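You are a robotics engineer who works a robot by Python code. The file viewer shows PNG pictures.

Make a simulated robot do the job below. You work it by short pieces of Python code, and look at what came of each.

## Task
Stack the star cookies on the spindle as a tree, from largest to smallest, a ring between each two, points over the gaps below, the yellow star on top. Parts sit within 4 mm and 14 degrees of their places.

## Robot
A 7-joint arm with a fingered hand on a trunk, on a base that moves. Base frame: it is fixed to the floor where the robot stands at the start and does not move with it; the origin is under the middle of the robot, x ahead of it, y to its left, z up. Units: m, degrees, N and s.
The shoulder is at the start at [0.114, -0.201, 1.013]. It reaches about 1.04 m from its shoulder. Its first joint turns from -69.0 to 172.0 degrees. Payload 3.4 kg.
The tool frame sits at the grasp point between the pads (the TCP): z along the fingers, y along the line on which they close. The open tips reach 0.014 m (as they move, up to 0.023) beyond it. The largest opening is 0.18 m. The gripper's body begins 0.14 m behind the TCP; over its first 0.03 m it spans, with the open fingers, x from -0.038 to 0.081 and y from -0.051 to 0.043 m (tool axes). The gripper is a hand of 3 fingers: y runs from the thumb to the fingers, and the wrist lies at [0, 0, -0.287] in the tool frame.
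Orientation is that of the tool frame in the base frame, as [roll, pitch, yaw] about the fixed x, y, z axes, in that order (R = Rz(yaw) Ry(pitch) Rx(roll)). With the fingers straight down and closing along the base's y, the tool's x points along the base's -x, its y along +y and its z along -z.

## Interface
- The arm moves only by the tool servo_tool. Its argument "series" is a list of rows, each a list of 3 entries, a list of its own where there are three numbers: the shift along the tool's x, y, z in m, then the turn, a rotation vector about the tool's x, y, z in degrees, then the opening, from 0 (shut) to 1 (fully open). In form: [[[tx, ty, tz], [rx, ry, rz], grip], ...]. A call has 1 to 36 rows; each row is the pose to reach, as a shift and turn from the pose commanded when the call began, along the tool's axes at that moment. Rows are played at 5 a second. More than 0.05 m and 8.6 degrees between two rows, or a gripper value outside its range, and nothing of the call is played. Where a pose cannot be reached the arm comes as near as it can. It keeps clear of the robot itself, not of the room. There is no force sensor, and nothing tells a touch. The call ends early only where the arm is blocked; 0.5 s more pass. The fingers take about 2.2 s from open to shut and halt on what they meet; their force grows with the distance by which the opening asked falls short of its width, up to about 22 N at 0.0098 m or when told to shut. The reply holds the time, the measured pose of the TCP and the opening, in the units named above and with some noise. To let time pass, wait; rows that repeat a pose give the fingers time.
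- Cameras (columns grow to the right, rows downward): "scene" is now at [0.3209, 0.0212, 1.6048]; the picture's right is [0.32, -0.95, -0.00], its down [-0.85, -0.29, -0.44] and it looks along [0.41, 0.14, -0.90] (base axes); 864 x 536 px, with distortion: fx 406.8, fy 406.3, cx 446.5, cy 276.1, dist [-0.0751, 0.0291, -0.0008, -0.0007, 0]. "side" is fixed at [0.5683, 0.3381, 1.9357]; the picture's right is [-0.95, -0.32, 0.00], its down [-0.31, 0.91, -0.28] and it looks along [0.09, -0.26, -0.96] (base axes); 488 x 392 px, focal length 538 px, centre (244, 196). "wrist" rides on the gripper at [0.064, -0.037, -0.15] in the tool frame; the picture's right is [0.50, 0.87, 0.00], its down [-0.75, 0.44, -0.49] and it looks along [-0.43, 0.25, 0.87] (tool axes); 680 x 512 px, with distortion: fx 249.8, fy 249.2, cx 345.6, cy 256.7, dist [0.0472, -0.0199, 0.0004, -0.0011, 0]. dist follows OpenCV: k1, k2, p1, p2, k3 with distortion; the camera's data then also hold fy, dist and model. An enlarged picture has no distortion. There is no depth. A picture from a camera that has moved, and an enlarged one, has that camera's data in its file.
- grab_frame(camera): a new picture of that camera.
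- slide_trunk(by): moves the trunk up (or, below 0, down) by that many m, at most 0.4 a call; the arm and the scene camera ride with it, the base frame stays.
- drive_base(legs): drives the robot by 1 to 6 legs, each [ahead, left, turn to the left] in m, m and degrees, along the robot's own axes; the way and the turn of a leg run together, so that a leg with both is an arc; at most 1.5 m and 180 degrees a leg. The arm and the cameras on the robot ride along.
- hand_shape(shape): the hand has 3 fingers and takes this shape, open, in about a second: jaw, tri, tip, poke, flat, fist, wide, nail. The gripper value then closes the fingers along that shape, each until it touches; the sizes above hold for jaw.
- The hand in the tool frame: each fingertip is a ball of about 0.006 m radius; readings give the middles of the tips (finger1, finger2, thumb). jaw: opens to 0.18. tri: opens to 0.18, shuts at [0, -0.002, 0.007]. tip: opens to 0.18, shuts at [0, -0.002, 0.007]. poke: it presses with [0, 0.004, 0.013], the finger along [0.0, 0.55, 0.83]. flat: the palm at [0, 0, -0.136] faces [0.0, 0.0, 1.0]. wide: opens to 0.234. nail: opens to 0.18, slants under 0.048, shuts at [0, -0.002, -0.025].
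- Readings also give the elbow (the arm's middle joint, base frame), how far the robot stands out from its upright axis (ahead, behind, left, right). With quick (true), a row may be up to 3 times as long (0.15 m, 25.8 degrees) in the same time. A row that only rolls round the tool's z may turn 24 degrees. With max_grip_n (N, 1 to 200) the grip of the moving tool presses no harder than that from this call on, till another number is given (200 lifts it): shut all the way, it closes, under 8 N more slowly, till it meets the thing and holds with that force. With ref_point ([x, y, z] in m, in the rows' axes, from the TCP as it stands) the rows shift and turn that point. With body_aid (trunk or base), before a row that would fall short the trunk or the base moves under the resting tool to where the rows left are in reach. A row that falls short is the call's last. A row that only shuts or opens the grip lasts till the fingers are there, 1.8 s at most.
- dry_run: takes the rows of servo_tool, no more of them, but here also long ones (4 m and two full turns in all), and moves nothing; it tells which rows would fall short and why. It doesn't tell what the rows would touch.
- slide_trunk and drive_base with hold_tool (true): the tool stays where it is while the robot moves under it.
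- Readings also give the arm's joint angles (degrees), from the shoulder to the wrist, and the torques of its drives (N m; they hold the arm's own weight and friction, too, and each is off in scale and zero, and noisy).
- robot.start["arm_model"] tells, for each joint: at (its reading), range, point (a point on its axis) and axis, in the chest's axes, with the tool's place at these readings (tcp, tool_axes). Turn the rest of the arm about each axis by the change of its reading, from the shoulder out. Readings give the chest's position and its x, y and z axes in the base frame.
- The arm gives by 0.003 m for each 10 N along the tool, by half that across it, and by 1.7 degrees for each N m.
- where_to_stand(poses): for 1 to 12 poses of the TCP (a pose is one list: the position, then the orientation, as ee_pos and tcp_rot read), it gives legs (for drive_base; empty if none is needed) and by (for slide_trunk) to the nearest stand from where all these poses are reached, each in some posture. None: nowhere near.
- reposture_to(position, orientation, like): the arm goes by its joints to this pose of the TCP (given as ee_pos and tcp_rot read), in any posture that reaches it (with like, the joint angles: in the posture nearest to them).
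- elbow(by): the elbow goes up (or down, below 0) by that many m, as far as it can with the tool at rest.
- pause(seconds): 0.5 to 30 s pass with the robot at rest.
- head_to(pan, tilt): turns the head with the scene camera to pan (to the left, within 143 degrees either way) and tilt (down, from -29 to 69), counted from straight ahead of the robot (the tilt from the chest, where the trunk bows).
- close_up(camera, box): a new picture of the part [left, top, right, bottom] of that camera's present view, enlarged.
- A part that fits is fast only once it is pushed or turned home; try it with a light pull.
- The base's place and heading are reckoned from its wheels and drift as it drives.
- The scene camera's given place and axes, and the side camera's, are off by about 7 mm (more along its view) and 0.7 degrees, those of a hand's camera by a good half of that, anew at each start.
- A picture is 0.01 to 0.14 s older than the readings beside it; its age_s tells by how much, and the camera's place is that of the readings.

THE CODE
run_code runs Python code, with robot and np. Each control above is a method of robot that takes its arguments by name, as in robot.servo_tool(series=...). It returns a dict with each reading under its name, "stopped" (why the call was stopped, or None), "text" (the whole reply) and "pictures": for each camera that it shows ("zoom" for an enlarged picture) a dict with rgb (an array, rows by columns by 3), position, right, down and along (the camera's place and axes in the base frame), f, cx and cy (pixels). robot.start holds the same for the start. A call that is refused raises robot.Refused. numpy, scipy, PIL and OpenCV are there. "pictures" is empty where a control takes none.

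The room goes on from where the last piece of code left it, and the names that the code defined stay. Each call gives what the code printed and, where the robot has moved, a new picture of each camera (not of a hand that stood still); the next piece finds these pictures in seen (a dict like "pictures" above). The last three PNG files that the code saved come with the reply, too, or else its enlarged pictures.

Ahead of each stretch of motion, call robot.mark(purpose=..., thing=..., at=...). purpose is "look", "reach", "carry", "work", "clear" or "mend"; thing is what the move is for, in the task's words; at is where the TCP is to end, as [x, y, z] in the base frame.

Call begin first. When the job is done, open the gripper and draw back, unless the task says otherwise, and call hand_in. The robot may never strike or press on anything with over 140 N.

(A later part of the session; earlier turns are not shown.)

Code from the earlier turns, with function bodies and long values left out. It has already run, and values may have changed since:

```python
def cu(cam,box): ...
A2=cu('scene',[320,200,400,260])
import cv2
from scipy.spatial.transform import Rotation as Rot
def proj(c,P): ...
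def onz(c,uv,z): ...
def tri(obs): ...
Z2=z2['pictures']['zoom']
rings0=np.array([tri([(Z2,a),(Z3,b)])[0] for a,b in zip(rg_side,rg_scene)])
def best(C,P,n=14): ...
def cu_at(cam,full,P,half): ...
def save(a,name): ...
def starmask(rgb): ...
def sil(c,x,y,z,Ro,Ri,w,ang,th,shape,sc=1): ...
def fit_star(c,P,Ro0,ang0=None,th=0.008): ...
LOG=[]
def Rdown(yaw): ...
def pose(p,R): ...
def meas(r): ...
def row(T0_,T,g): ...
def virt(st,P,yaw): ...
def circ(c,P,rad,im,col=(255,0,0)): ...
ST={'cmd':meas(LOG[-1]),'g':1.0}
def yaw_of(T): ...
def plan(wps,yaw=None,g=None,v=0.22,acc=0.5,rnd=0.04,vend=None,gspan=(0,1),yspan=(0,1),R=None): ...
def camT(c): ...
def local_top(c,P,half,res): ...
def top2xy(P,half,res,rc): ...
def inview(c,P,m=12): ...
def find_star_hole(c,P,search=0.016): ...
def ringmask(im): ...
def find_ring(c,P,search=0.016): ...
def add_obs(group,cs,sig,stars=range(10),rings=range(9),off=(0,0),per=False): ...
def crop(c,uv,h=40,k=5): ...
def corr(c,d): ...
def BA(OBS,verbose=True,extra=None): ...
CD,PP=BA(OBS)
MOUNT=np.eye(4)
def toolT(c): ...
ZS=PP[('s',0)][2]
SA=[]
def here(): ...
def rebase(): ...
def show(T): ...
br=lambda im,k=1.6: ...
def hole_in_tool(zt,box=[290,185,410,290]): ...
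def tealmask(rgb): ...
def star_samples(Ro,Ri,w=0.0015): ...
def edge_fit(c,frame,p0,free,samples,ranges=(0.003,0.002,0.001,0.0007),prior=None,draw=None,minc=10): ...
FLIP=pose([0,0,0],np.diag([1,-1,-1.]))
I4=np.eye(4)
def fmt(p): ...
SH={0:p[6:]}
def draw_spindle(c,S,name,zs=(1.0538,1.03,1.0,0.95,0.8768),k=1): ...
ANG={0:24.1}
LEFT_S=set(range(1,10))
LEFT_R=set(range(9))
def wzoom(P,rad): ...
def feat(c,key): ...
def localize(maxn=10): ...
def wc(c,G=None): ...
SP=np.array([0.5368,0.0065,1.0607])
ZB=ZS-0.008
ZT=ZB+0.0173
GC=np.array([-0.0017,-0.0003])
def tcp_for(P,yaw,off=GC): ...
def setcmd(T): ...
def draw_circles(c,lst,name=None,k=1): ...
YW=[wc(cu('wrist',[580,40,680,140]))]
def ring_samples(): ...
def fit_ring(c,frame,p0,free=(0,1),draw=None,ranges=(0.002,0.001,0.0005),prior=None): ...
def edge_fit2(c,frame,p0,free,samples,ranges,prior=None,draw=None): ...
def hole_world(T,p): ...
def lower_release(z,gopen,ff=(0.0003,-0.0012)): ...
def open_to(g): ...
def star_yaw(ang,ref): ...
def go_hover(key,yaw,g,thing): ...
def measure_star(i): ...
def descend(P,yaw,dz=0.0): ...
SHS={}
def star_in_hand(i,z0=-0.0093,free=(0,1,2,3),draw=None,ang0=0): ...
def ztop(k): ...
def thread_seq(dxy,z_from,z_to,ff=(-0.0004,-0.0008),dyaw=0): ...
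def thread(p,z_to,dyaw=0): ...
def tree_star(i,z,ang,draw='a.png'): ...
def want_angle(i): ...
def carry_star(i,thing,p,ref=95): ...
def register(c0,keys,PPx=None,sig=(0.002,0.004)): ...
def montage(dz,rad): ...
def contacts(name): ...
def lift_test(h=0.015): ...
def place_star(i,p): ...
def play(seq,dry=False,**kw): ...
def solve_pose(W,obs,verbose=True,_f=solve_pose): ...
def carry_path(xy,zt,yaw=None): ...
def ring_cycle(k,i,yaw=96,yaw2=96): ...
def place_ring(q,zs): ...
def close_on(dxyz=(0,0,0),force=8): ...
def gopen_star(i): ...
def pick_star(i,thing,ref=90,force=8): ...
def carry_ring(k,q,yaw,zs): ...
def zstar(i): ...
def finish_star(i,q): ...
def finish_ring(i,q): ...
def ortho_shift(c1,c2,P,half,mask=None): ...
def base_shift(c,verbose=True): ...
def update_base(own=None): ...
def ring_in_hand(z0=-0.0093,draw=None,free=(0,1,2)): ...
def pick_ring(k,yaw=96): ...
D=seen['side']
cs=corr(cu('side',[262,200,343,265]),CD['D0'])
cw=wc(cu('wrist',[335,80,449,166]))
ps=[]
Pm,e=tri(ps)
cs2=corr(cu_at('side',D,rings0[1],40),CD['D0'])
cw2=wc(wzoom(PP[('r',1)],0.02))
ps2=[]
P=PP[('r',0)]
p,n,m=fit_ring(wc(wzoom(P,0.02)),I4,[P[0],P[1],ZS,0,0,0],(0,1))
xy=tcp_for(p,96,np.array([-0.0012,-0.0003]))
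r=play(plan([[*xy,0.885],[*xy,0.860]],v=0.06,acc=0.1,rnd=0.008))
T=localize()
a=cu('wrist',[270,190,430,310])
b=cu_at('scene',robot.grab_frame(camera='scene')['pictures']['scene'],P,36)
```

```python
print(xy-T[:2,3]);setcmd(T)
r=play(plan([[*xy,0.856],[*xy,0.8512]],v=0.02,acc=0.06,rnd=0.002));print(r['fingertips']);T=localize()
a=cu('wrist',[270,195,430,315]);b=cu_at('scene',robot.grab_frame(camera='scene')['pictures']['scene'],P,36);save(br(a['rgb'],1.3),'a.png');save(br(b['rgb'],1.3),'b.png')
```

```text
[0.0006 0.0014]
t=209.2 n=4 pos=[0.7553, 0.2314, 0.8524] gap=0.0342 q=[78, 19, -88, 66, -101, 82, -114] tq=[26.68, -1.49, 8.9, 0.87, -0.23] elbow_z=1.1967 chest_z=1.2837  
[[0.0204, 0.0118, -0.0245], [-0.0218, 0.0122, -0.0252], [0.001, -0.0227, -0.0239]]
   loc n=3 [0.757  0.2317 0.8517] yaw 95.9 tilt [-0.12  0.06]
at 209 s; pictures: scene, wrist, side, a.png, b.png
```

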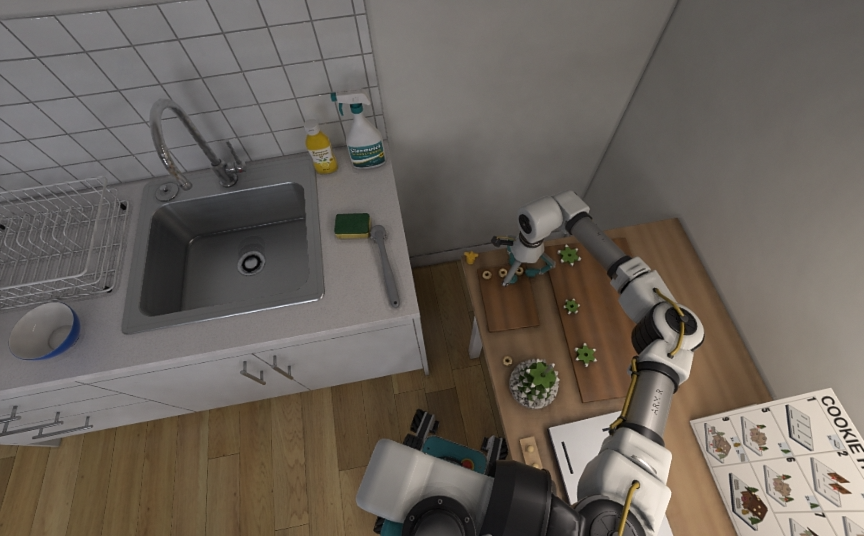

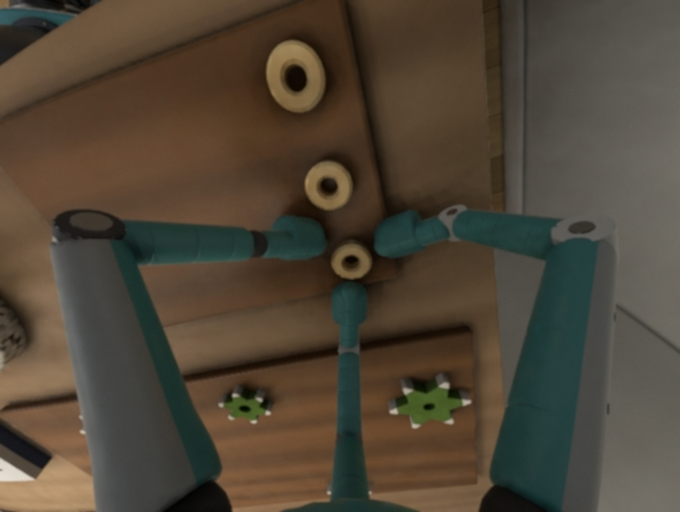

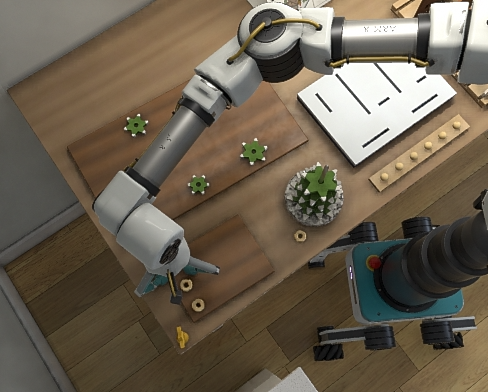

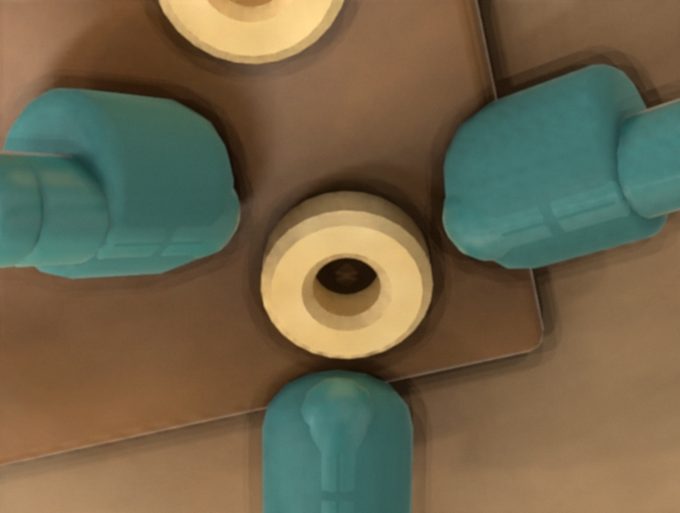

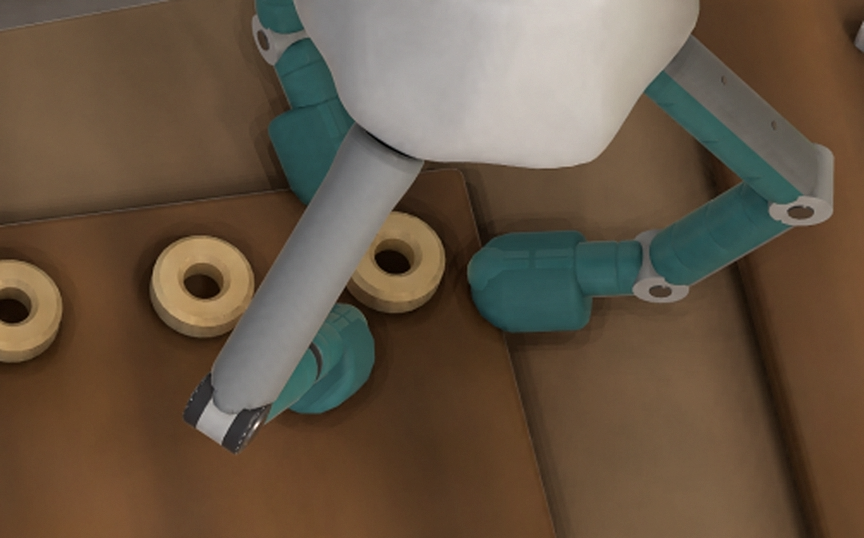

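```python
bs=corr(b,CD['s3']);aw=wc(a)
pr,n,m=fit_ring(bs,I4,[*PP[('r',1)][:2],ZS+0.0012,0,0,0],(0,1),ranges=(0.003,0.002,0.001,0.0005));pw,n2,m2=fit_ring(wc(wzoom(PP[('r',1)],0.02)),I4,[*PP[('r',1)][:2],ZS+0.0012,0,0,0],(0,1));print(fmt(pr),n,fmt(pw),n2)
bs['position']=bs['position']+np.r_[pw[:2]-pr[:2],0]
print('bump f2',tri([(aw,(337,411)),(bs,(495,270))]),'board',ZB)
tl=np.array(LOG[-1]['fingertips']);tips=(T[:3,:3]@(tl+[-0.0012,0.0003,0.003]).T).T+T[:3,3];print(tips)
ims=[]
for c in (aw,bs):
    im=np.ascontiguousarray(br(c['rgb'],1.4).astype(np.uint8))
    for p_ in tips:
        circ(c,p_,0.0065,im);uv=proj(c,[[p_[0],p_[1],ZB]])[0];cv2.drawMarker(im,(int(uv[0]),int(uv[1])),(255,255,0),cv2.MARKER_CROSS,10,1)
    ims.append(im)
save(ims[0],'a.png');save(ims[1],'b.png')
```

```text
[721.96 259.09 875.62   0.     0.     0.  ] 84 [722.38 259.65 875.62   0.     0.     0.  ] 118
bump f2 (array([0.7714, 0.2112, 0.8722]), [np.float64(0.0010113440714964617), np.float64(0.0010113440714960152)]) board 0.8664210064872807
[[0.7671 0.2521 0.8732]
 [0.7718 0.2101 0.8739]
 [0.7348 0.2292 0.8727]]
at 209 s; pictures: a.png, b.png
```

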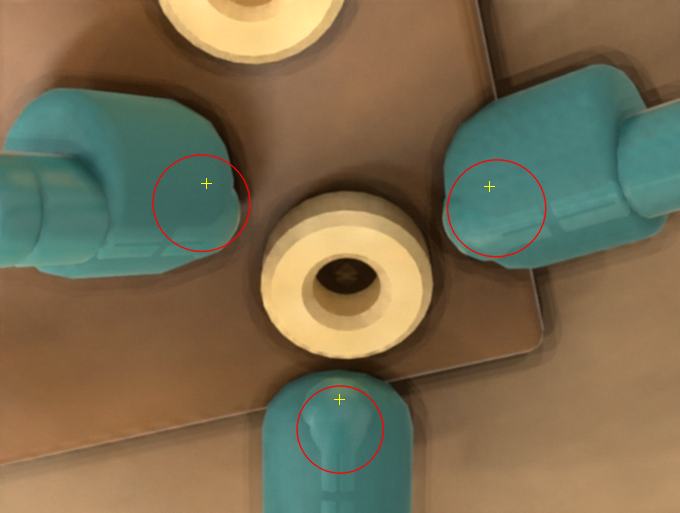

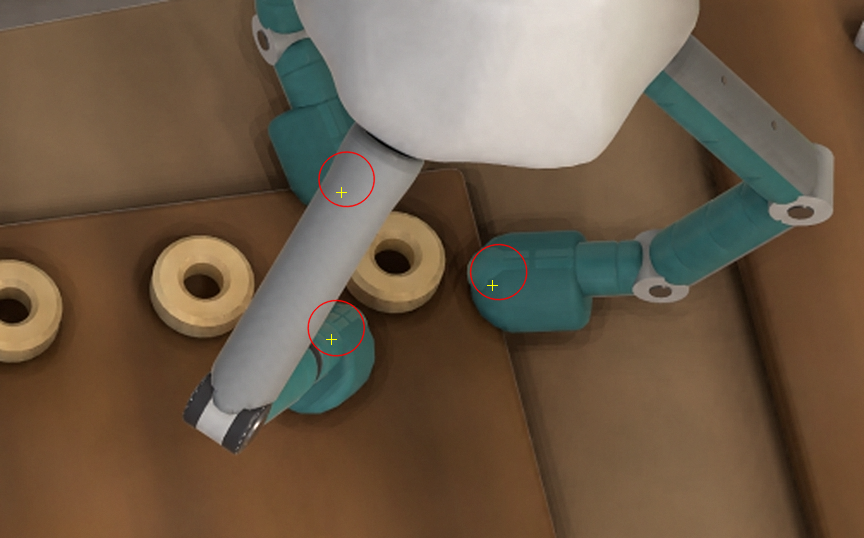

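```python
r=close_on([0.0008,0.0005,-0.0013],5);print(r['fingertips']);T=localize()
a=cu('wrist',[294,220,408,306]);b=cu_at('scene',robot.grab_frame(camera='scene')['pictures']['scene'],P,30);save(br(a['rgb'],1.3),'a.png');save(br(b['rgb'],1.3),'b.png')
```

```text
t=210.4 n=3 pos=[0.7558, 0.2327, 0.8511] gap=0.0221 q=[77, 19, -88, 65, -100, 82, -115] tq=[26.37, -0.72, 8.06, 0.22, -0.17] elbow_z=1.1944 chest_z=1.2831  
[[0.0141, 0.0075, -0.0256], [-0.0142, 0.0077, -0.0249], [0.0004, -0.0159, -0.0263]]
   loc n=3 [0.7575 0.2327 0.8508] yaw 95.8 tilt [-0.2   0.04]
at 210 s; pictures: scene, wrist, side, a.png, b.png
```

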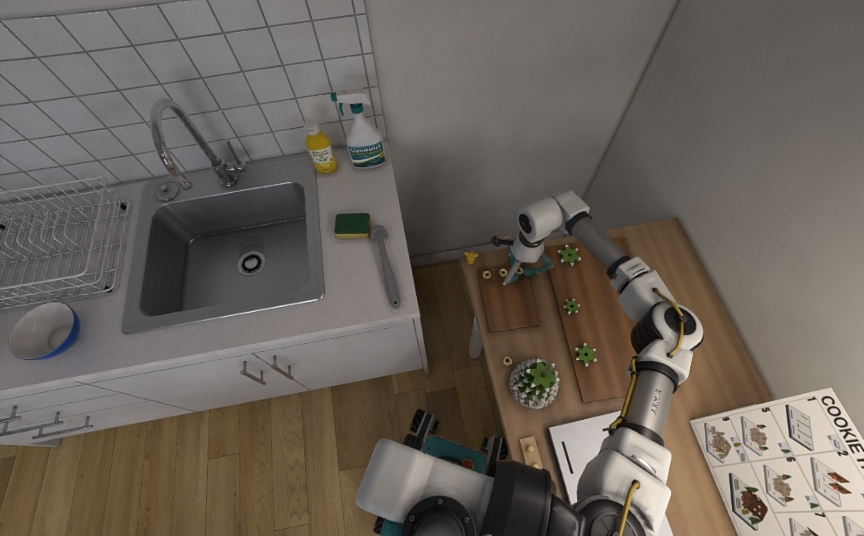

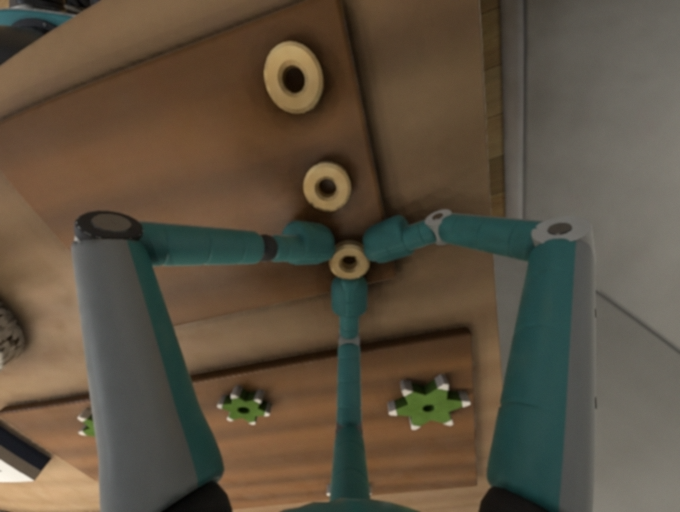

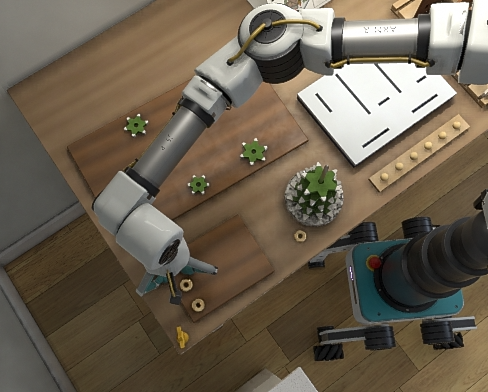

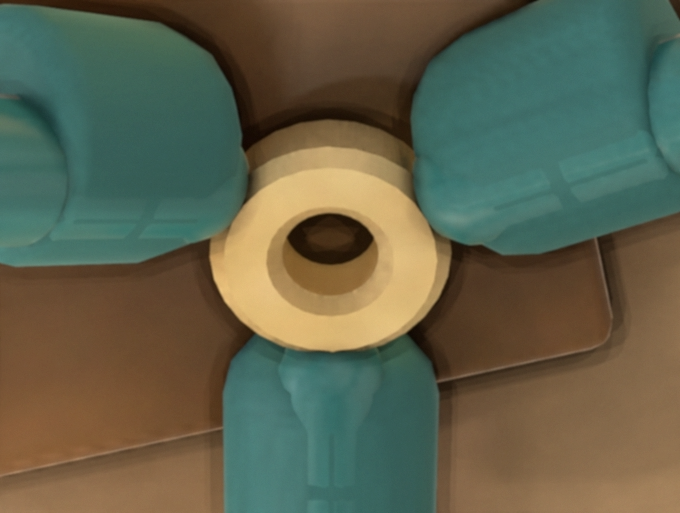

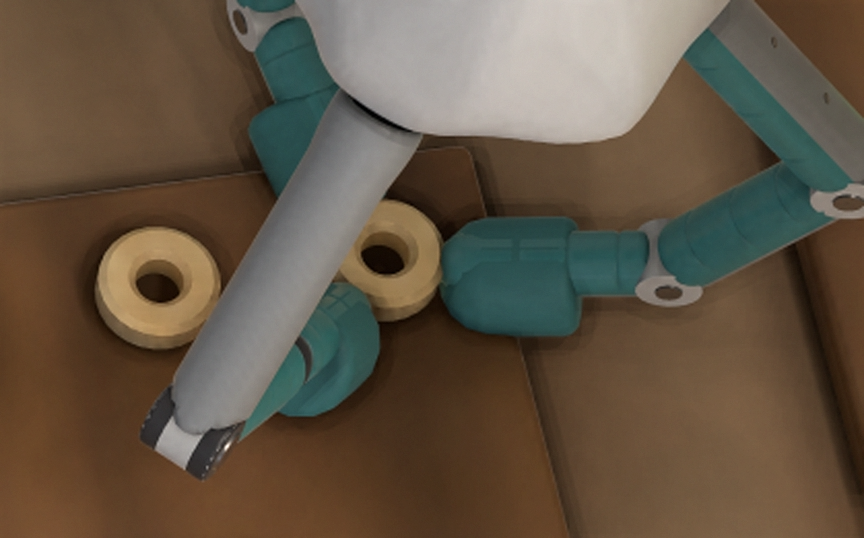

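```python
NZ=0.0326;MOUNT0=MOUNT.copy();MOUNT=pose([0,0,NZ],np.eye(3))@MOUNT0     # heights now refer to the level of the tips, as before
ST['cmd'][2,3]+=NZ
_mark=robot.mark
def mark(purpose,thing,at): robot.mark(purpose=purpose,thing=thing,at=[float(at[0]),float(at[1]),float(at[2]-NZ)])
RH=0.0095
def fit_ring(c,frame,p0,free=(0,1),draw=None,ranges=(0.002,0.001,0.0005),prior=None):
    o=(np.linalg.inv(frame)@np.r_[c['position'],1])[:3];v=o[:2]-np.array(p0[:2]);v/=np.linalg.norm(v);pts=[];nr=[]
    for a in np.linspace(0,2*np.pi,72,endpoint=False):
        u=np.array([np.cos(a),np.sin(a),0]);near=u[:2]@v>0
        pts.append(u*0.012-[0,0,RH-0.0015 if near else 0.0015]);nr.append(u)
        if abs(u[:2]@v)>0.55: pts.append(u*0.00475-[0,0,0.0015 if near else RH-0.0015]);nr.append(-u)
    S,N=np.array(pts),np.array(nr)
    return edge_fit2(c,frame,p0,list(free),lambda:(S,N),ranges,prior,draw)
T=localize();c1=wc(wzoom(PP[('r',1)],0.02));c2=wc(wzoom(PP[('r',2)],0.02))
for RH in (0.008,0.009,0.0095,0.010):
    print(RH,[ (fmt(x[0])[:3],x[1]) for x in (fit_ring(c1,I4,[*PP[('r',1)][:2],ZB+RH,0,0,0],(0,1,2)),fit_ring(bs,I4,[*PP[('r',1)][:2],ZB+RH,0,0,0],(0,1)),fit_ring(a if 0 else wc(a),T@FLIP,[*GC,-0.007,0,0,0],(0,1,2)))])
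```

```text
loc n=4 [0.757  0.2327 0.8833] yaw 96.0 tilt [-0.1  -0.02]
0.008 [(array([721.93, 259.55, 874.52]), 116), (array([722.95, 259.92, 874.42]), 75), (array([-0.99,  0.8 , -7.19]), 52)]
0.009 [(array([722.  , 259.38, 874.18]), 115), (array([722.63, 259.72, 875.42]), 107), (array([-1.91,  0.27, -8.53]), 85)]
0.0095 [(array([722.02, 259.31, 874.03]), 114), (array([722.56, 259.66, 875.92]), 99), (array([-2.3 ,  0.04, -9.02]), 84)]
0.01 [(array([722.05, 259.22, 873.79]), 102), (array([722.16, 259.47, 876.42]), 62), (array([-2.77, -0.23, -9.65]), 49)]
at 210 s; pictures: 1078_zoom.png, 1079_zoom.png, 1080_zoom.png
```

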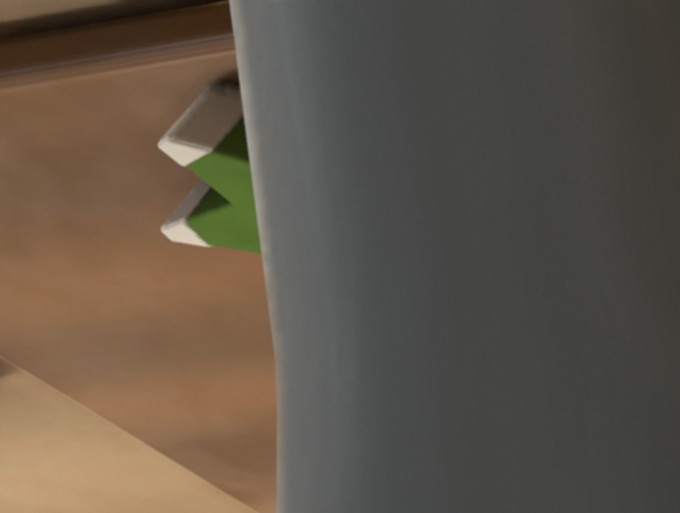

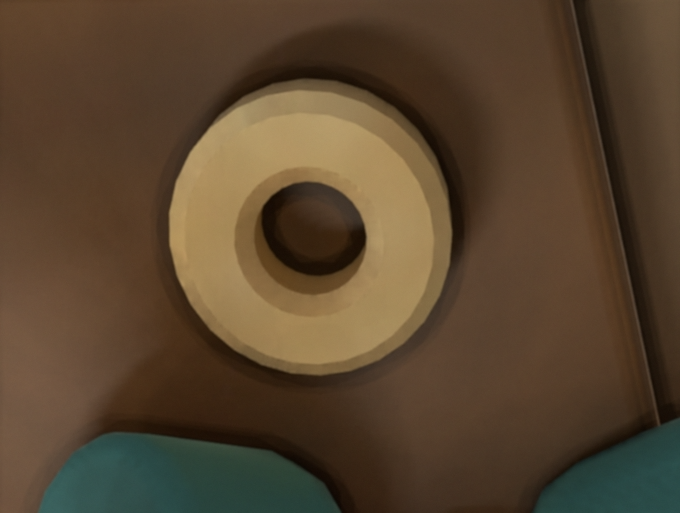

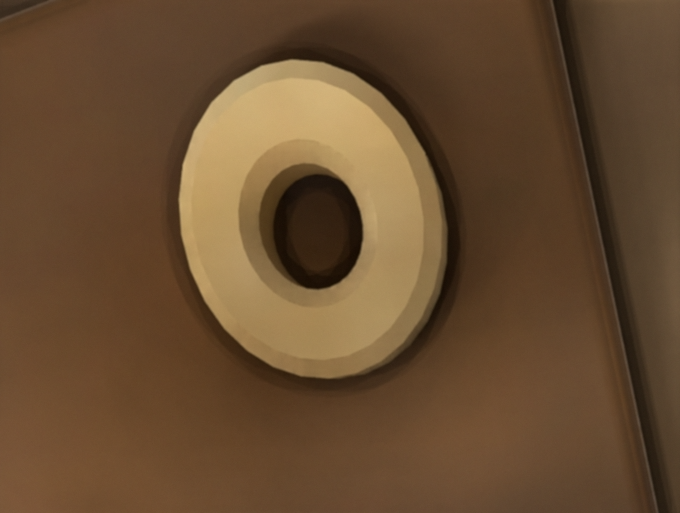

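```python
RH=0.0091
def hand_zoom(rad):
    W=ST['W'];P=(toolT(W)@FLIP@np.array([*GC,-0.011,1]))[:3];return wzoom(P,rad)
def ring_in_hand(z0=-0.0082,draw=None,free=(0,1,2)):
    here();a=hand_zoom(0.02);c=corr(a,CD['w']);held=4 in free
    if held: z0=-0.0082
    pr=(lambda q:np.array([(q[2]-z0)/0.0005*0.12,q[4]/4*0.12,q[5]/4*0.12])) if held else (lambda q:np.array([(q[2]-z0)/0.002*0.3]))
    best_=None
    for x0 in ([GC,(-0.0005,-0.0005),(-0.0015,-0.002)] if held else [GC]):
        p,n,m=fit_ring(c,toolT(a)@FLIP,[*x0,z0,0,0,0],free,ranges=(0.002,0.0012,0.0008,0.0005),prior=pr)
        if best_ is None or n>best_[1]: best_=(p,n,m)
    p,n,m=best_
    if draw: fit_ring(c,toolT(a)@FLIP,p,[0],ranges=(0.0005,),draw=draw)
    print('ring in hand',fmt(p),n,m)
    if held: p=p.copy();p[:2]+=(Rot.from_euler('ZYX',[0,p[5],p[4]],degrees=True).apply([0,0,-0.0045]))[:2]
    return p,n
mark('carry','ring',[SP[0],SP[1],zstar(5)+0.02])
q,n=ring_in_hand(free=(0,1,2,4,5))
r=lift_test();print(r['fingertips']);q,n=ring_in_hand(free=(0,1,2,4,5),draw='a.png')
```

```text
ring in hand [-2.03  0.24 -8.73  0.   -0.62  0.12] 85 85
t=212.0 n=6 pos=[0.7578, 0.2315, 0.8643] gap=0.0213 q=[78, 19, -88, 66, -100, 83, -114] tq=[28.63, -1.34, 9.32, 0.93, 0.12] elbow_z=1.203 chest_z=1.2838  
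[[0.0141, 0.0075, -0.0256], [-0.0142, 0.0077, -0.0249], [0.0004, -0.0159, -0.0263]]
ring in hand [-2.02  0.14 -8.54  0.   -1.02 -0.08] 83 83
at 212 s; pictures: scene, wrist, side, a.png
```

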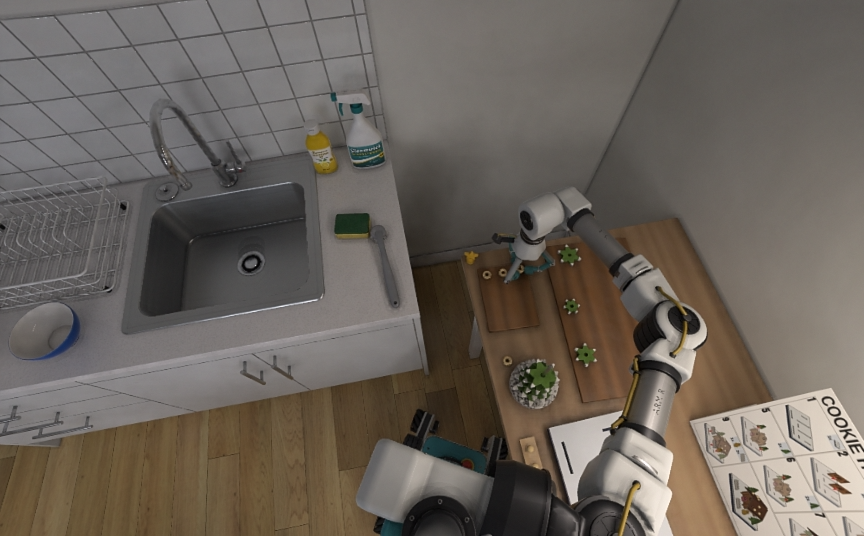

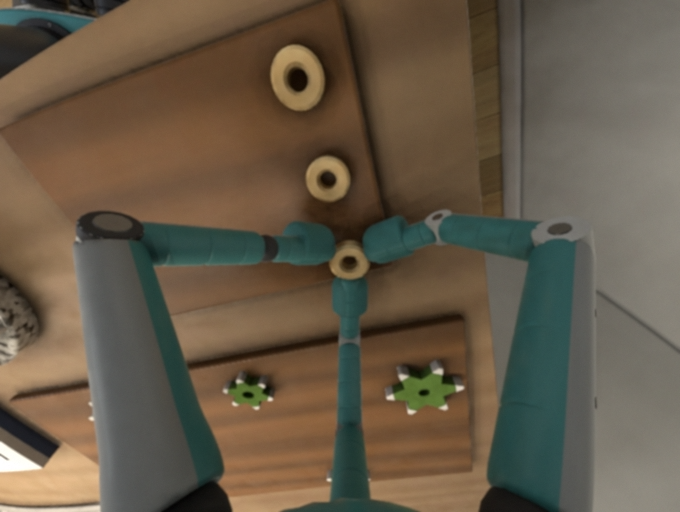

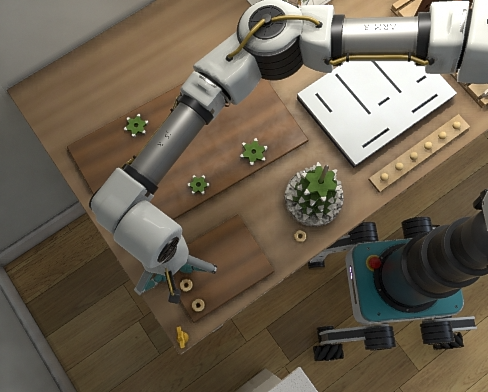

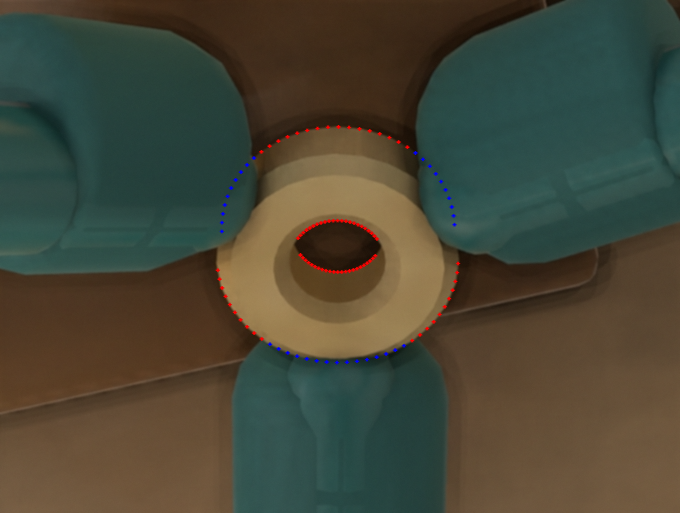

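```python
def carry_ring(k,q,yaw,zs):
    LEFT_R.discard(k);T=localize();setcmd(T)
    r=play(carry_path(tcp_for(SP,yaw,q[:2]),1.09,yaw=yaw));print('   tips',r['fingertips']);T=localize()
    assert 0.015<r['finger_gap']<0.0265
    q,n=ring_in_hand(free=(0,1,2,4,5),draw='a.png');print('to spindle mm',np.round((SP-hole_world(T,q))*1e3,1))
    assert n>30
    return q
LEFT_R.discard(3)
q=carry_ring(0,q,96,zstar(5))
draw_spindle(wc(hand_zoom(0.035)),SP,'b.png',zs=(1.0547,1.03,1.0,0.975))
```

```text
loc n=4 [0.7587 0.232  0.8963] yaw 95.8 tilt [-0.2   0.07]
t=216.0 n=18 pos=[0.5364, 0.0057, 1.0584] gap=0.0214 q=[89, 50, -77, 132, -83, 99, -80] tq=[16.98, -0.91, 7.76, 0.95, 0.08] elbow_z=1.2881 chest_z=1.2893  
   tips [[0.0144, 0.0076, -0.0256], [-0.0142, 0.0077, -0.0249], [0.0004, -0.0159, -0.0263]]
   loc n=4 [0.5347 0.0068 1.0908] yaw 95.9 tilt [-0.05  0.15]
ring in hand [-1.99  0.11 -8.86  0.   -0.96  1.13] 81 81
to spindle mm [  1.7  -0.3 -21.2]
at 216 s; pictures: scene, wrist, side, a.png, b.png
```

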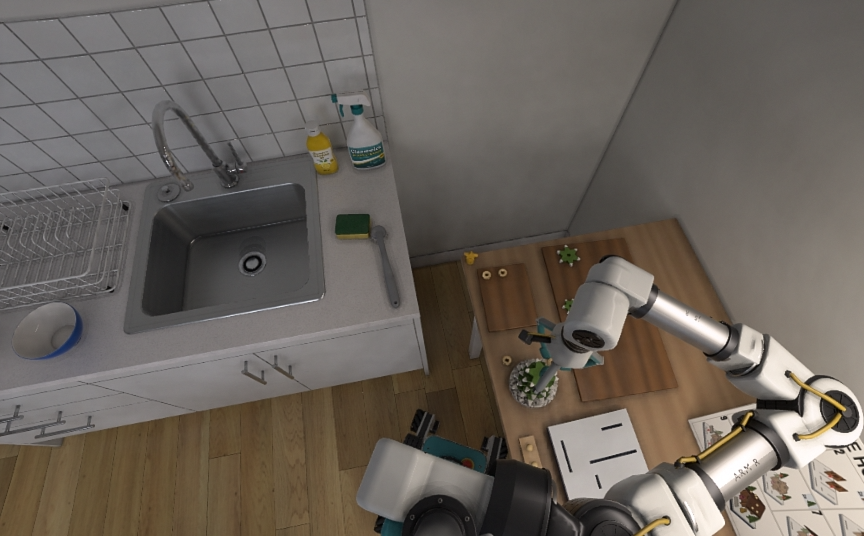

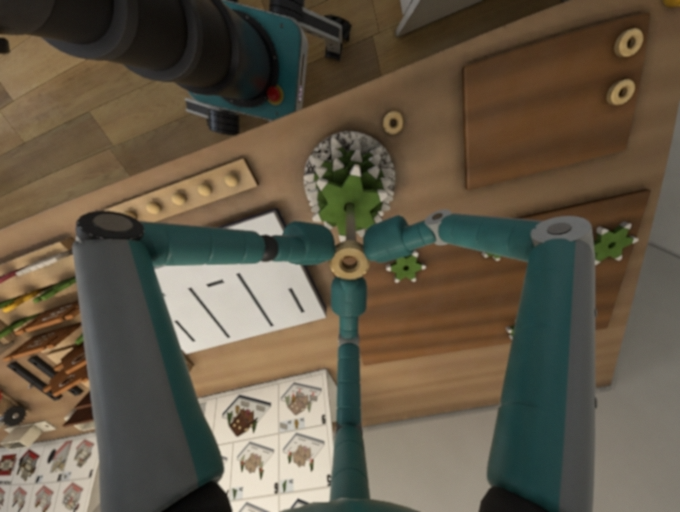

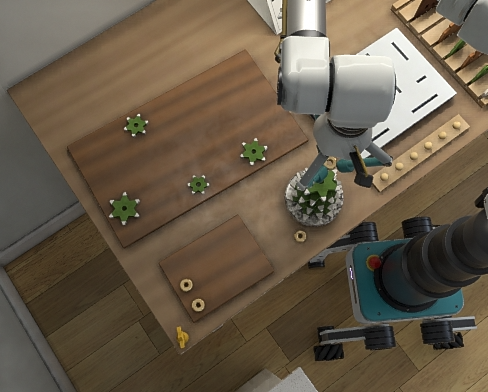

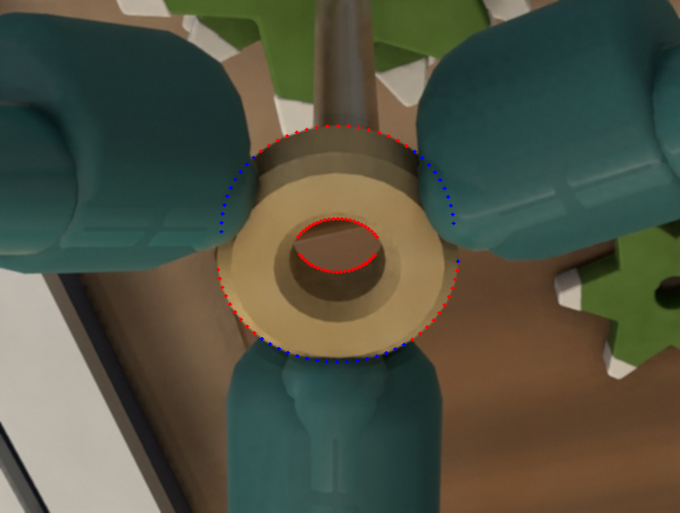

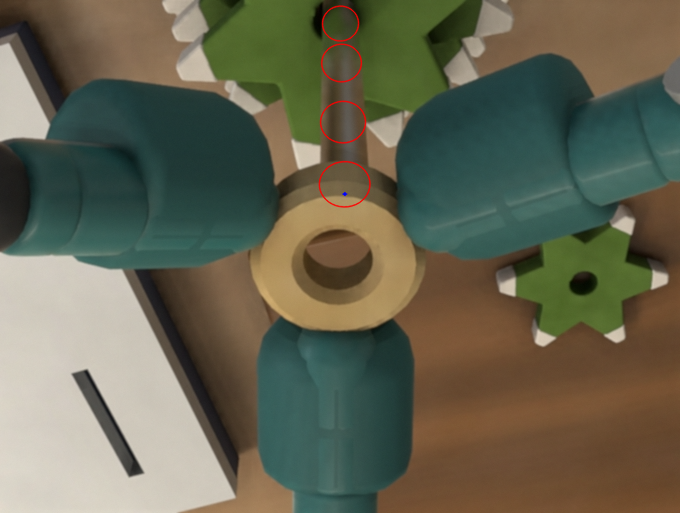

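```python
def star_in_hand(i,z0=-0.0093,free=(0,1,2,3),draw=None,ang0=0):
    here();a=hand_zoom(SH[i][0]*1.1+0.003)
    p,n,m=edge_fit(corr(a,CD['w']),toolT(a)@FLIP,[*GC,z0,ang0,0,0,*SH[i]],list(free),star_samples,ranges=(0.003,0.002,0.001,0.0007),draw=draw,prior=lambda q:np.array([(q[2]-z0)/0.002*0.3,q[4]/3*0.3,q[5]/3*0.3]))
    print('star in hand',fmt(p)[:6],n,m);return p,n
def go_hover(key,yaw,g,thing,zt=None):
    zt=ZT if zt is None else zt
    setcmd(ST['T']);c0=ST['cmd'][:3,3].copy();P=PP[key];xy=tcp_for(P,yaw);d=xy-c0[:2];L=np.linalg.norm(d);u=d/L
    mark('reach',thing,[xy[0],xy[1],zt])
    rise=1.105-c0[2];tot=rise+L+0.15;f0=min(0.5,rise/tot)
    seq=plan([[c0[0],c0[1],1.105],[*(xy-u*0.02),1.075 if L<0.25 else 1.04],[*xy,zt+0.03]],yaw=yaw,g=g,rnd=[0.03,0.06 if L<0.25 else 0.09],gspan=(f0,0.85),yspan=(f0,0.9),acc=0.35)
    r=play(seq);return localize()
def gopen_star(i): return min(0.0472,2*(SHS[i][1]+0.002)+0.012)/0.18
def place_ring(q,zs):
    zt=zs+0.0173+0.003;T=thread(q,zt)
    r=LOG[-1];assert r['finger_gap']>0.014
    dz=T[2,3]-(zs+0.0173);print('tips over the star mm',round(dz*1e3,1))
    Tc=ST['cmd'].copy()
    if dz>0.004: Tc[2,3]-=dz-0.002;play([(Tc,0.0),(Tc,0.19)])
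    else: open_to(0.19)
    T=localize();P=np.r_[SP[:2],zs+0.0095]
    p,n,m=fit_ring(wc(wzoom(P,0.02)),I4,[*P,0,0,0],(0,1,2),draw='b.png');print('ring on tree',fmt(p)[:3],'expected',round(P[2]*1e3,1),n,m)
    return p
def pick_star(i,thing,ref=90,force=5):
    yaw=star_yaw(SA[i],ref);T=go_hover(('s',i),yaw,gopen_star(i),thing);print('   tips',LOG[-1]['fingertips']);assert max(t[2] for t in LOG[-1]['fingertips'])<-0.022
    p=measure_star(i);sh=SHS[i]+[0.00045,0];print('shape diff mm',np.round((SH[i]-sh)*1e3,2));SH[i]=(SH[i]+sh)/2
    assert np.linalg.norm(p[:2]-PP[('s',i)][:2])<0.003 and abs(p[3]-SA[i])<3
    yaw=star_yaw(p[3],yaw);T=descend(p,yaw,0.0)
    q,n=star_in_hand(i,z0=ZS-T[2,3],draw='a.png');assert n>50
    dz=-(0.6*(T[2,3]-ZT)+0.4*(-q[2]-0.0093))-0.0005;dxy=(T[:3,:3]@FLIP[:3,:3]@np.r_[q[:2]-GC,0])[:2];print('rest',np.round(dxy*1e3,1),round(dz*1e3,1))
    assert abs(dz)<0.005 and np.linalg.norm(dxy)<0.004
    r=close_on(np.r_[dxy if np.linalg.norm(dxy)>0.0015 else [0,0],dz if dz<-0.0004 else 0],force);print('   tips',r['fingertips'])
    q,n=star_in_hand(i,z0=-0.0088,free=(0,1,2,3,4,5),draw='b.png')
    assert abs(r['finger_gap']-2*(SH[i][1]+0.0015))<0.006 and n>30 and abs(q[2]+0.0088)<0.003
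    mark('carry',thing,[SP[0],SP[1],zstar(i)+0.01])
    r=lift_test();print('   tips',r['fingertips']);q,n=star_in_hand(i,z0=-0.0088,free=(0,1,2,3,4,5),draw='b.png');LEFT_S.discard(i);localize()
    assert abs(r['finger_gap']-2*(SH[i][1]+0.0015))<0.006 and n>30 and abs(q[2]+0.0088)<0.003
    return q
def carry_star(i,thing,p,ref=95):
    tgt=star_yaw(want_angle(i)-p[3],ref);print('place yaw',tgt);setcmd(ST['T'])
    r=play(carry_path(tcp_for(SP,tgt,p[:2]),1.092,yaw=tgt));print('   tips',r['fingertips']);T=localize();assert r['finger_gap']>0.015
    p,n=star_in_hand(i,z0=p[2]-0.0004,free=(0,1,2,3,4,5),draw='a.png',ang0=p[3]);hw=hole_world(T,p);print('to spindle mm',np.round((SP-hw)*1e3,1),'angle',round((yaw_of(T)+p[3])%60,1),'want',round(want_angle(i)%60,1))
    assert n>30
    return p
finish_ring(5,q);update_base(own=5)
print(robot.dry_run(series=[row(ST['cmd'],pose([0.54,0.007,1.105],Rdown(96)),0.3),row(ST['cmd'],pose([0.88,0.15,1.04],Rdown(110.5)),0.3),row(ST['cmd'],pose([0.8966,0.156,0.884],Rdown(110.5)),0.3)])['text'])
```

```text
t=218.6 n=11 pos=[0.5374, 0.0049, 0.9607] gap=0.0211 q=[78, 52, -84, 132, -98, 93, -82] tq=[16.61, 1.59, 7.87, 0.63, 0.2] elbow_z=1.2363 chest_z=1.2893  
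   loc n=1 [0.537  0.0065 0.9924] yaw 95.9 tilt [-0.15  0.08]
tips over the star mm 2.3
t=219.8 n=1 pos=[0.5377, 0.0048, 0.9609] gap=0.0349 q=[78, 52, -83, 132, -98, 93, -82] tq=[17.18, 1.13, 7.88, 0.85, 0.03] elbow_z=1.2363 chest_z=1.2893  
   loc n=1 [0.5372 0.0064 0.9928] yaw 95.9 tilt [-0.19  0.1 ]
ring on tree [536.49   3.92 983.64] expected 982.2 64 72
on tree: star 5 [535.41   4.22 974.02 174.8 ] expected z 972.7 62 95
star below turned -0.6
base: n 10 shift mm [-0.23 -2.11] turn 1.35
every row is in reach
fingertips at the last pose, as now bent (base frame): [[0.901, 0.177, 0.877], [0.916, 0.14, 0.877], [0.875, 0.146, 0.876]]
at 223 s; pictures: scene, wrist, side, b.png
```

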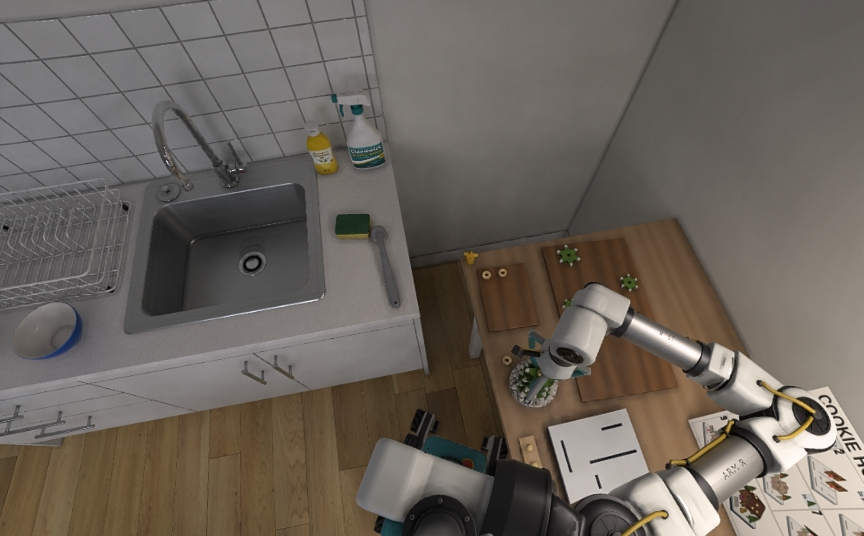

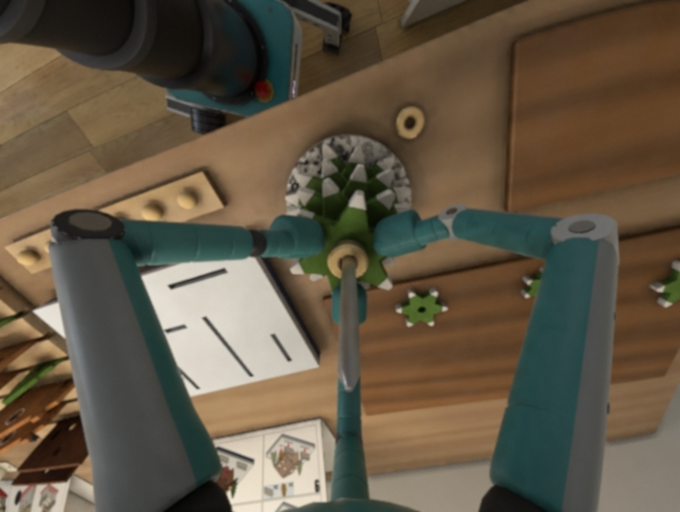

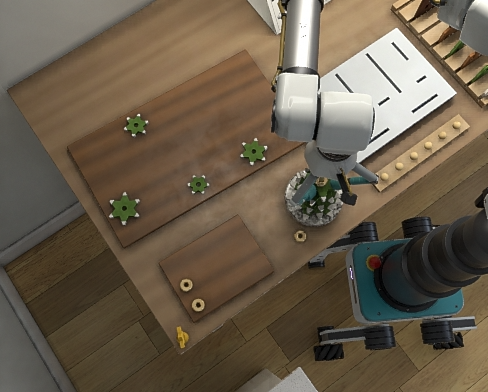

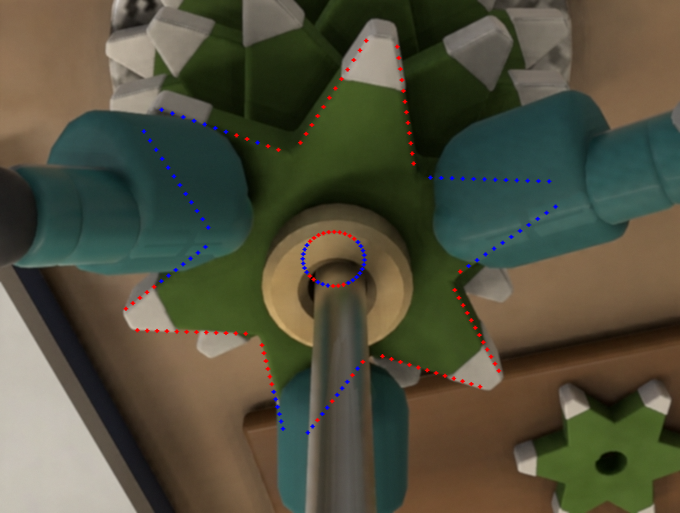

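```python
T=localize()
q=pick_star(6,'seventh star cookie',ref=100)
q=carry_star(6,'seventh star cookie',q,ref=95)
```

```text
loc n=1 [0.5372 0.0064 0.9923] yaw 95.9 tilt [-0.17  0.1 ]
t=226.6 n=17 pos=[0.8942, 0.1539, 0.882] gap=0.0463 q=[79, 22, -83, 46, -100, 84, -152] tq=[29.55, 0.31, 7.62, 0.78, -0.05] elbow_z=1.2149 chest_z=1.2896  
   loc n=3 [0.8939 0.1536 0.9141] yaw 110.5 tilt [ 0.   -0.14]
   tips [[0.0267, 0.0143, -0.0258], [-0.0252, 0.0153, -0.0259], [0.0004, -0.0285, -0.0248]]
star 6 [896.61 154.39 874.42  50.51   0.     0.    35.34  18.06] 137 154
shape diff mm [-0.02  0.05]
t=228.1 n=5 pos=[0.8972, 0.1566, 0.8517] gap=0.0467 q=[77, 20, -84, 41, -100, 81, -155] tq=[28.39, -1.02, 6.76, 0.9, -0.31] elbow_z=1.1989 chest_z=1.2896  
   loc n=2 [0.8975 0.1562 0.8845] yaw 110.6 tilt [-0.1  -0.13]
star in hand [-1.35  1.5  -9.9  -0.08  0.    0.  ] 127 155
rest [-1.8 -0.3] -1.2
t=229.2 n=3 pos=[0.8952, 0.1582, 0.8511] gap=0.0389 q=[77, 20, -84, 42, -100, 81, -154] tq=[27.75, 0.42, 6.17, 0.41, -0.27] elbow_z=1.2006 chest_z=1.2889  
   tips [[0.0225, 0.0118, -0.0255], [-0.0227, 0.0119, -0.0246], [-0.0002, -0.025, -0.026]]
star in hand [-1.56  0.64 -8.13 -0.26  0.1  -0.54] 103 118
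t=230.7 n=6 pos=[0.8968, 0.1577, 0.8643] gap=0.038 q=[78, 20, -84, 43, -100, 82, -154] tq=[30.66, -0.6, 7.55, 0.94, 0.13] elbow_z=1.2093 chest_z=1.29  
   tips [[0.0225, 0.0118, -0.0255], [-0.0227, 0.0119, -0.0246], [-0.0002, -0.0246, -0.0252]]
star in hand [-1.6   0.7  -8.54 -0.2  -0.91 -0.7 ] 100 118
   loc n=2 [0.8966 0.1573 0.8963] yaw 110.6 tilt [ 0.02 -0.17]
place yaw 85.32681503238334
t=235.0 n=19 pos=[0.5358, 0.0062, 1.0622] gap=0.0376 q=[89, 50, -77, 132, -83, 100, -69] tq=[17.06, -1.04, 8.0, 0.95, -0.02] elbow_z=1.2864 chest_z=1.2881  
   tips [[0.0207, 0.012, -0.0246], [-0.0208, 0.0114, -0.0248], [0.0003, -0.0251, -0.026]]
   loc n=2 [0.5365 0.007  1.0933] yaw 85.2 tilt [ 0.01 -0.12]
star in hand [ -2.73  -0.37 -10.55  -0.46   1.34  -1.91] 82 115
to spindle mm [ -0.    0.1 -22.1] angle 24.7 want 25.1
at 235 s; pictures: scene, wrist, side, b.png, a.png
```

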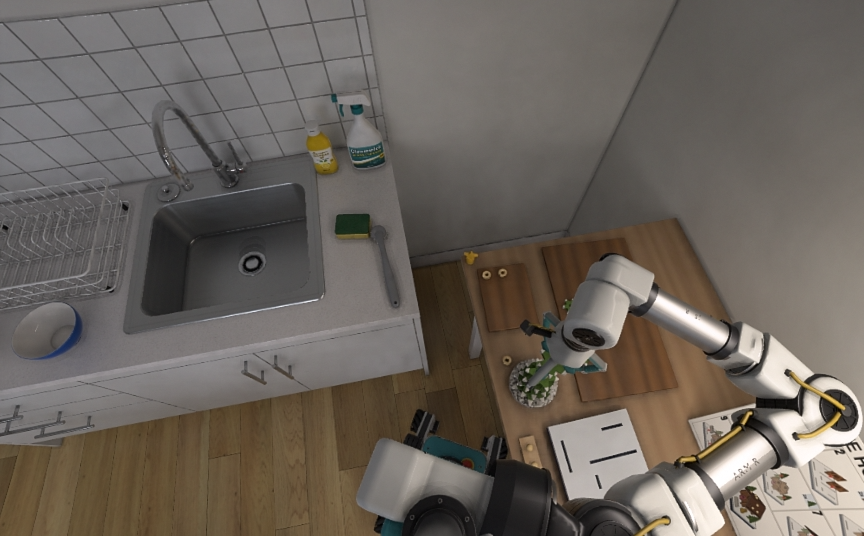

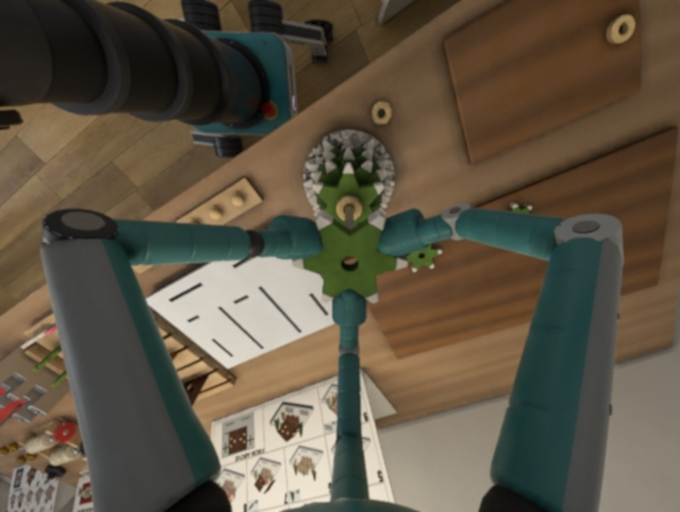

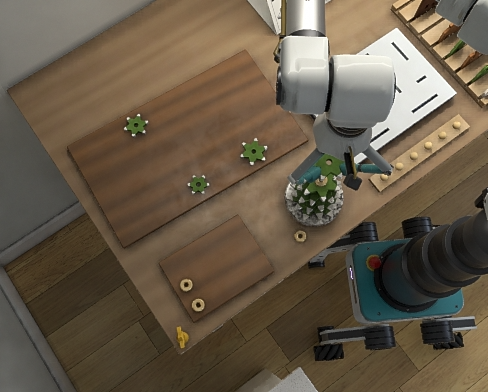

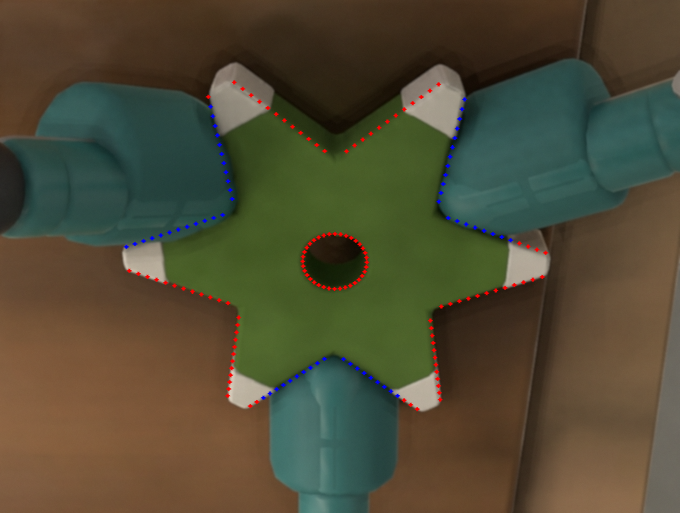

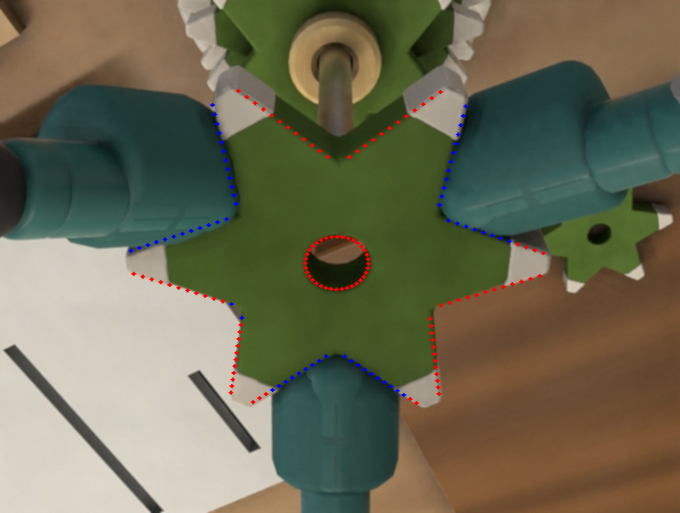

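```python
def place_star(i,p):
    zh=-0.0092;seat=zstar(i)-zh;zt=seat+0.0015
    p=p.copy();k=(p[2]-zh)*np.tan(np.radians(29));p[:2]-=k*np.array([0.866,0.5])*0.7
    T=ST['T'];dyaw=(want_angle(i)-(yaw_of(T)+p[3])+30)%60-30
    T=thread(p,zt,dyaw if abs(dyaw)>1 else 0);r=LOG[-1];assert r['finger_gap']>2*SH[i][1]-0.006
    dz=T[2,3]-seat;print('over the seat mm',round(dz*1e3,1));Tc=ST['cmd'].copy();g=min(0.0472,r['finger_gap']+0.013)/0.18
    if dz>0.0025: Tc[2,3]-=dz-0.0005;play([(Tc,0.0),(Tc,0.0),(Tc,g)])
    else: open_to(g)
    T=localize();q=tree_star(i,zstar(i),want_angle(i),draw='a.png');ANG[i]=q[3]
    print('turned from the one below',round((ANG[i]-ANG[i-1])%60,1));return q
finish_star(6,q);update_base(own=6)
P=PP[('r',3)];yaw=118.6;ZT3=ZT-0.010;xy=tcp_for(P,yaw);setcmd(ST['T']);c0=ST['cmd'][:3,3].copy()
mark('mend','fallen ring',[xy[0],xy[1],ZT3])
seq=plan([[c0[0],c0[1],1.108],[xy[0],xy[1]+0.002,1.108],[xy[0],xy[1]+0.002,0.975]],yaw=yaw,g=0.19,rnd=[0.025,0.04],gspan=(0.3,0.8),yspan=(0.22,0.62),acc=0.3,v=0.16)
r=play(seq);T=localize();print('elbow',r['elbow'])
S_=robot.grab_frame(camera='scene')['pictures']['scene'];save(cu_at('scene',S_,[0.54,0.05,1.02],90)['rgb'],'b.png')
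```

```text
t=237.5 n=11 pos=[0.5371, 0.0047, 0.969] gap=0.0376 q=[79, 52, -82, 133, -97, 94, -70] tq=[16.37, 1.23, 7.68, 0.81, 0.07] elbow_z=1.2375 chest_z=1.2881  
   loc n=1 [0.5361 0.0057 1.0011] yaw 85.3 tilt [0.21 0.23]
over the seat mm 1.5
t=238.6 n=1 pos=[0.5369, 0.0046, 0.9686] gap=0.047 q=[79, 52, -82, 133, -97, 94, -70] tq=[17.02, 1.1, 8.16, 0.9, -0.01] elbow_z=1.2375 chest_z=1.2881  
   loc n=1 [0.5358 0.0055 1.0007] yaw 85.3 tilt [0.19 0.22]
on tree: star 6 [535.94   3.22 990.58 205.31] expected z 990.5 108 154
turned from the one below 30.5
base: n 9 shift mm [-0.23 -2.13] turn 1.32
t=241.7 n=13 pos=[0.539, 0.0959, 0.9421] gap=0.0346 q=[78, 36, -85, 121, -100, 93, -100] tq=[19.92, -0.56, 8.82, 0.73, -0.11] elbow_z=1.2184 chest_z=1.2901  
   loc n=3 [0.5391 0.0966 0.9746] yaw 118.5 tilt [ 0.17 -0.05]
elbow [0.6775, -0.2265, 1.2184]
at 242 s; pictures: scene, wrist, side, a.png, b.png
```

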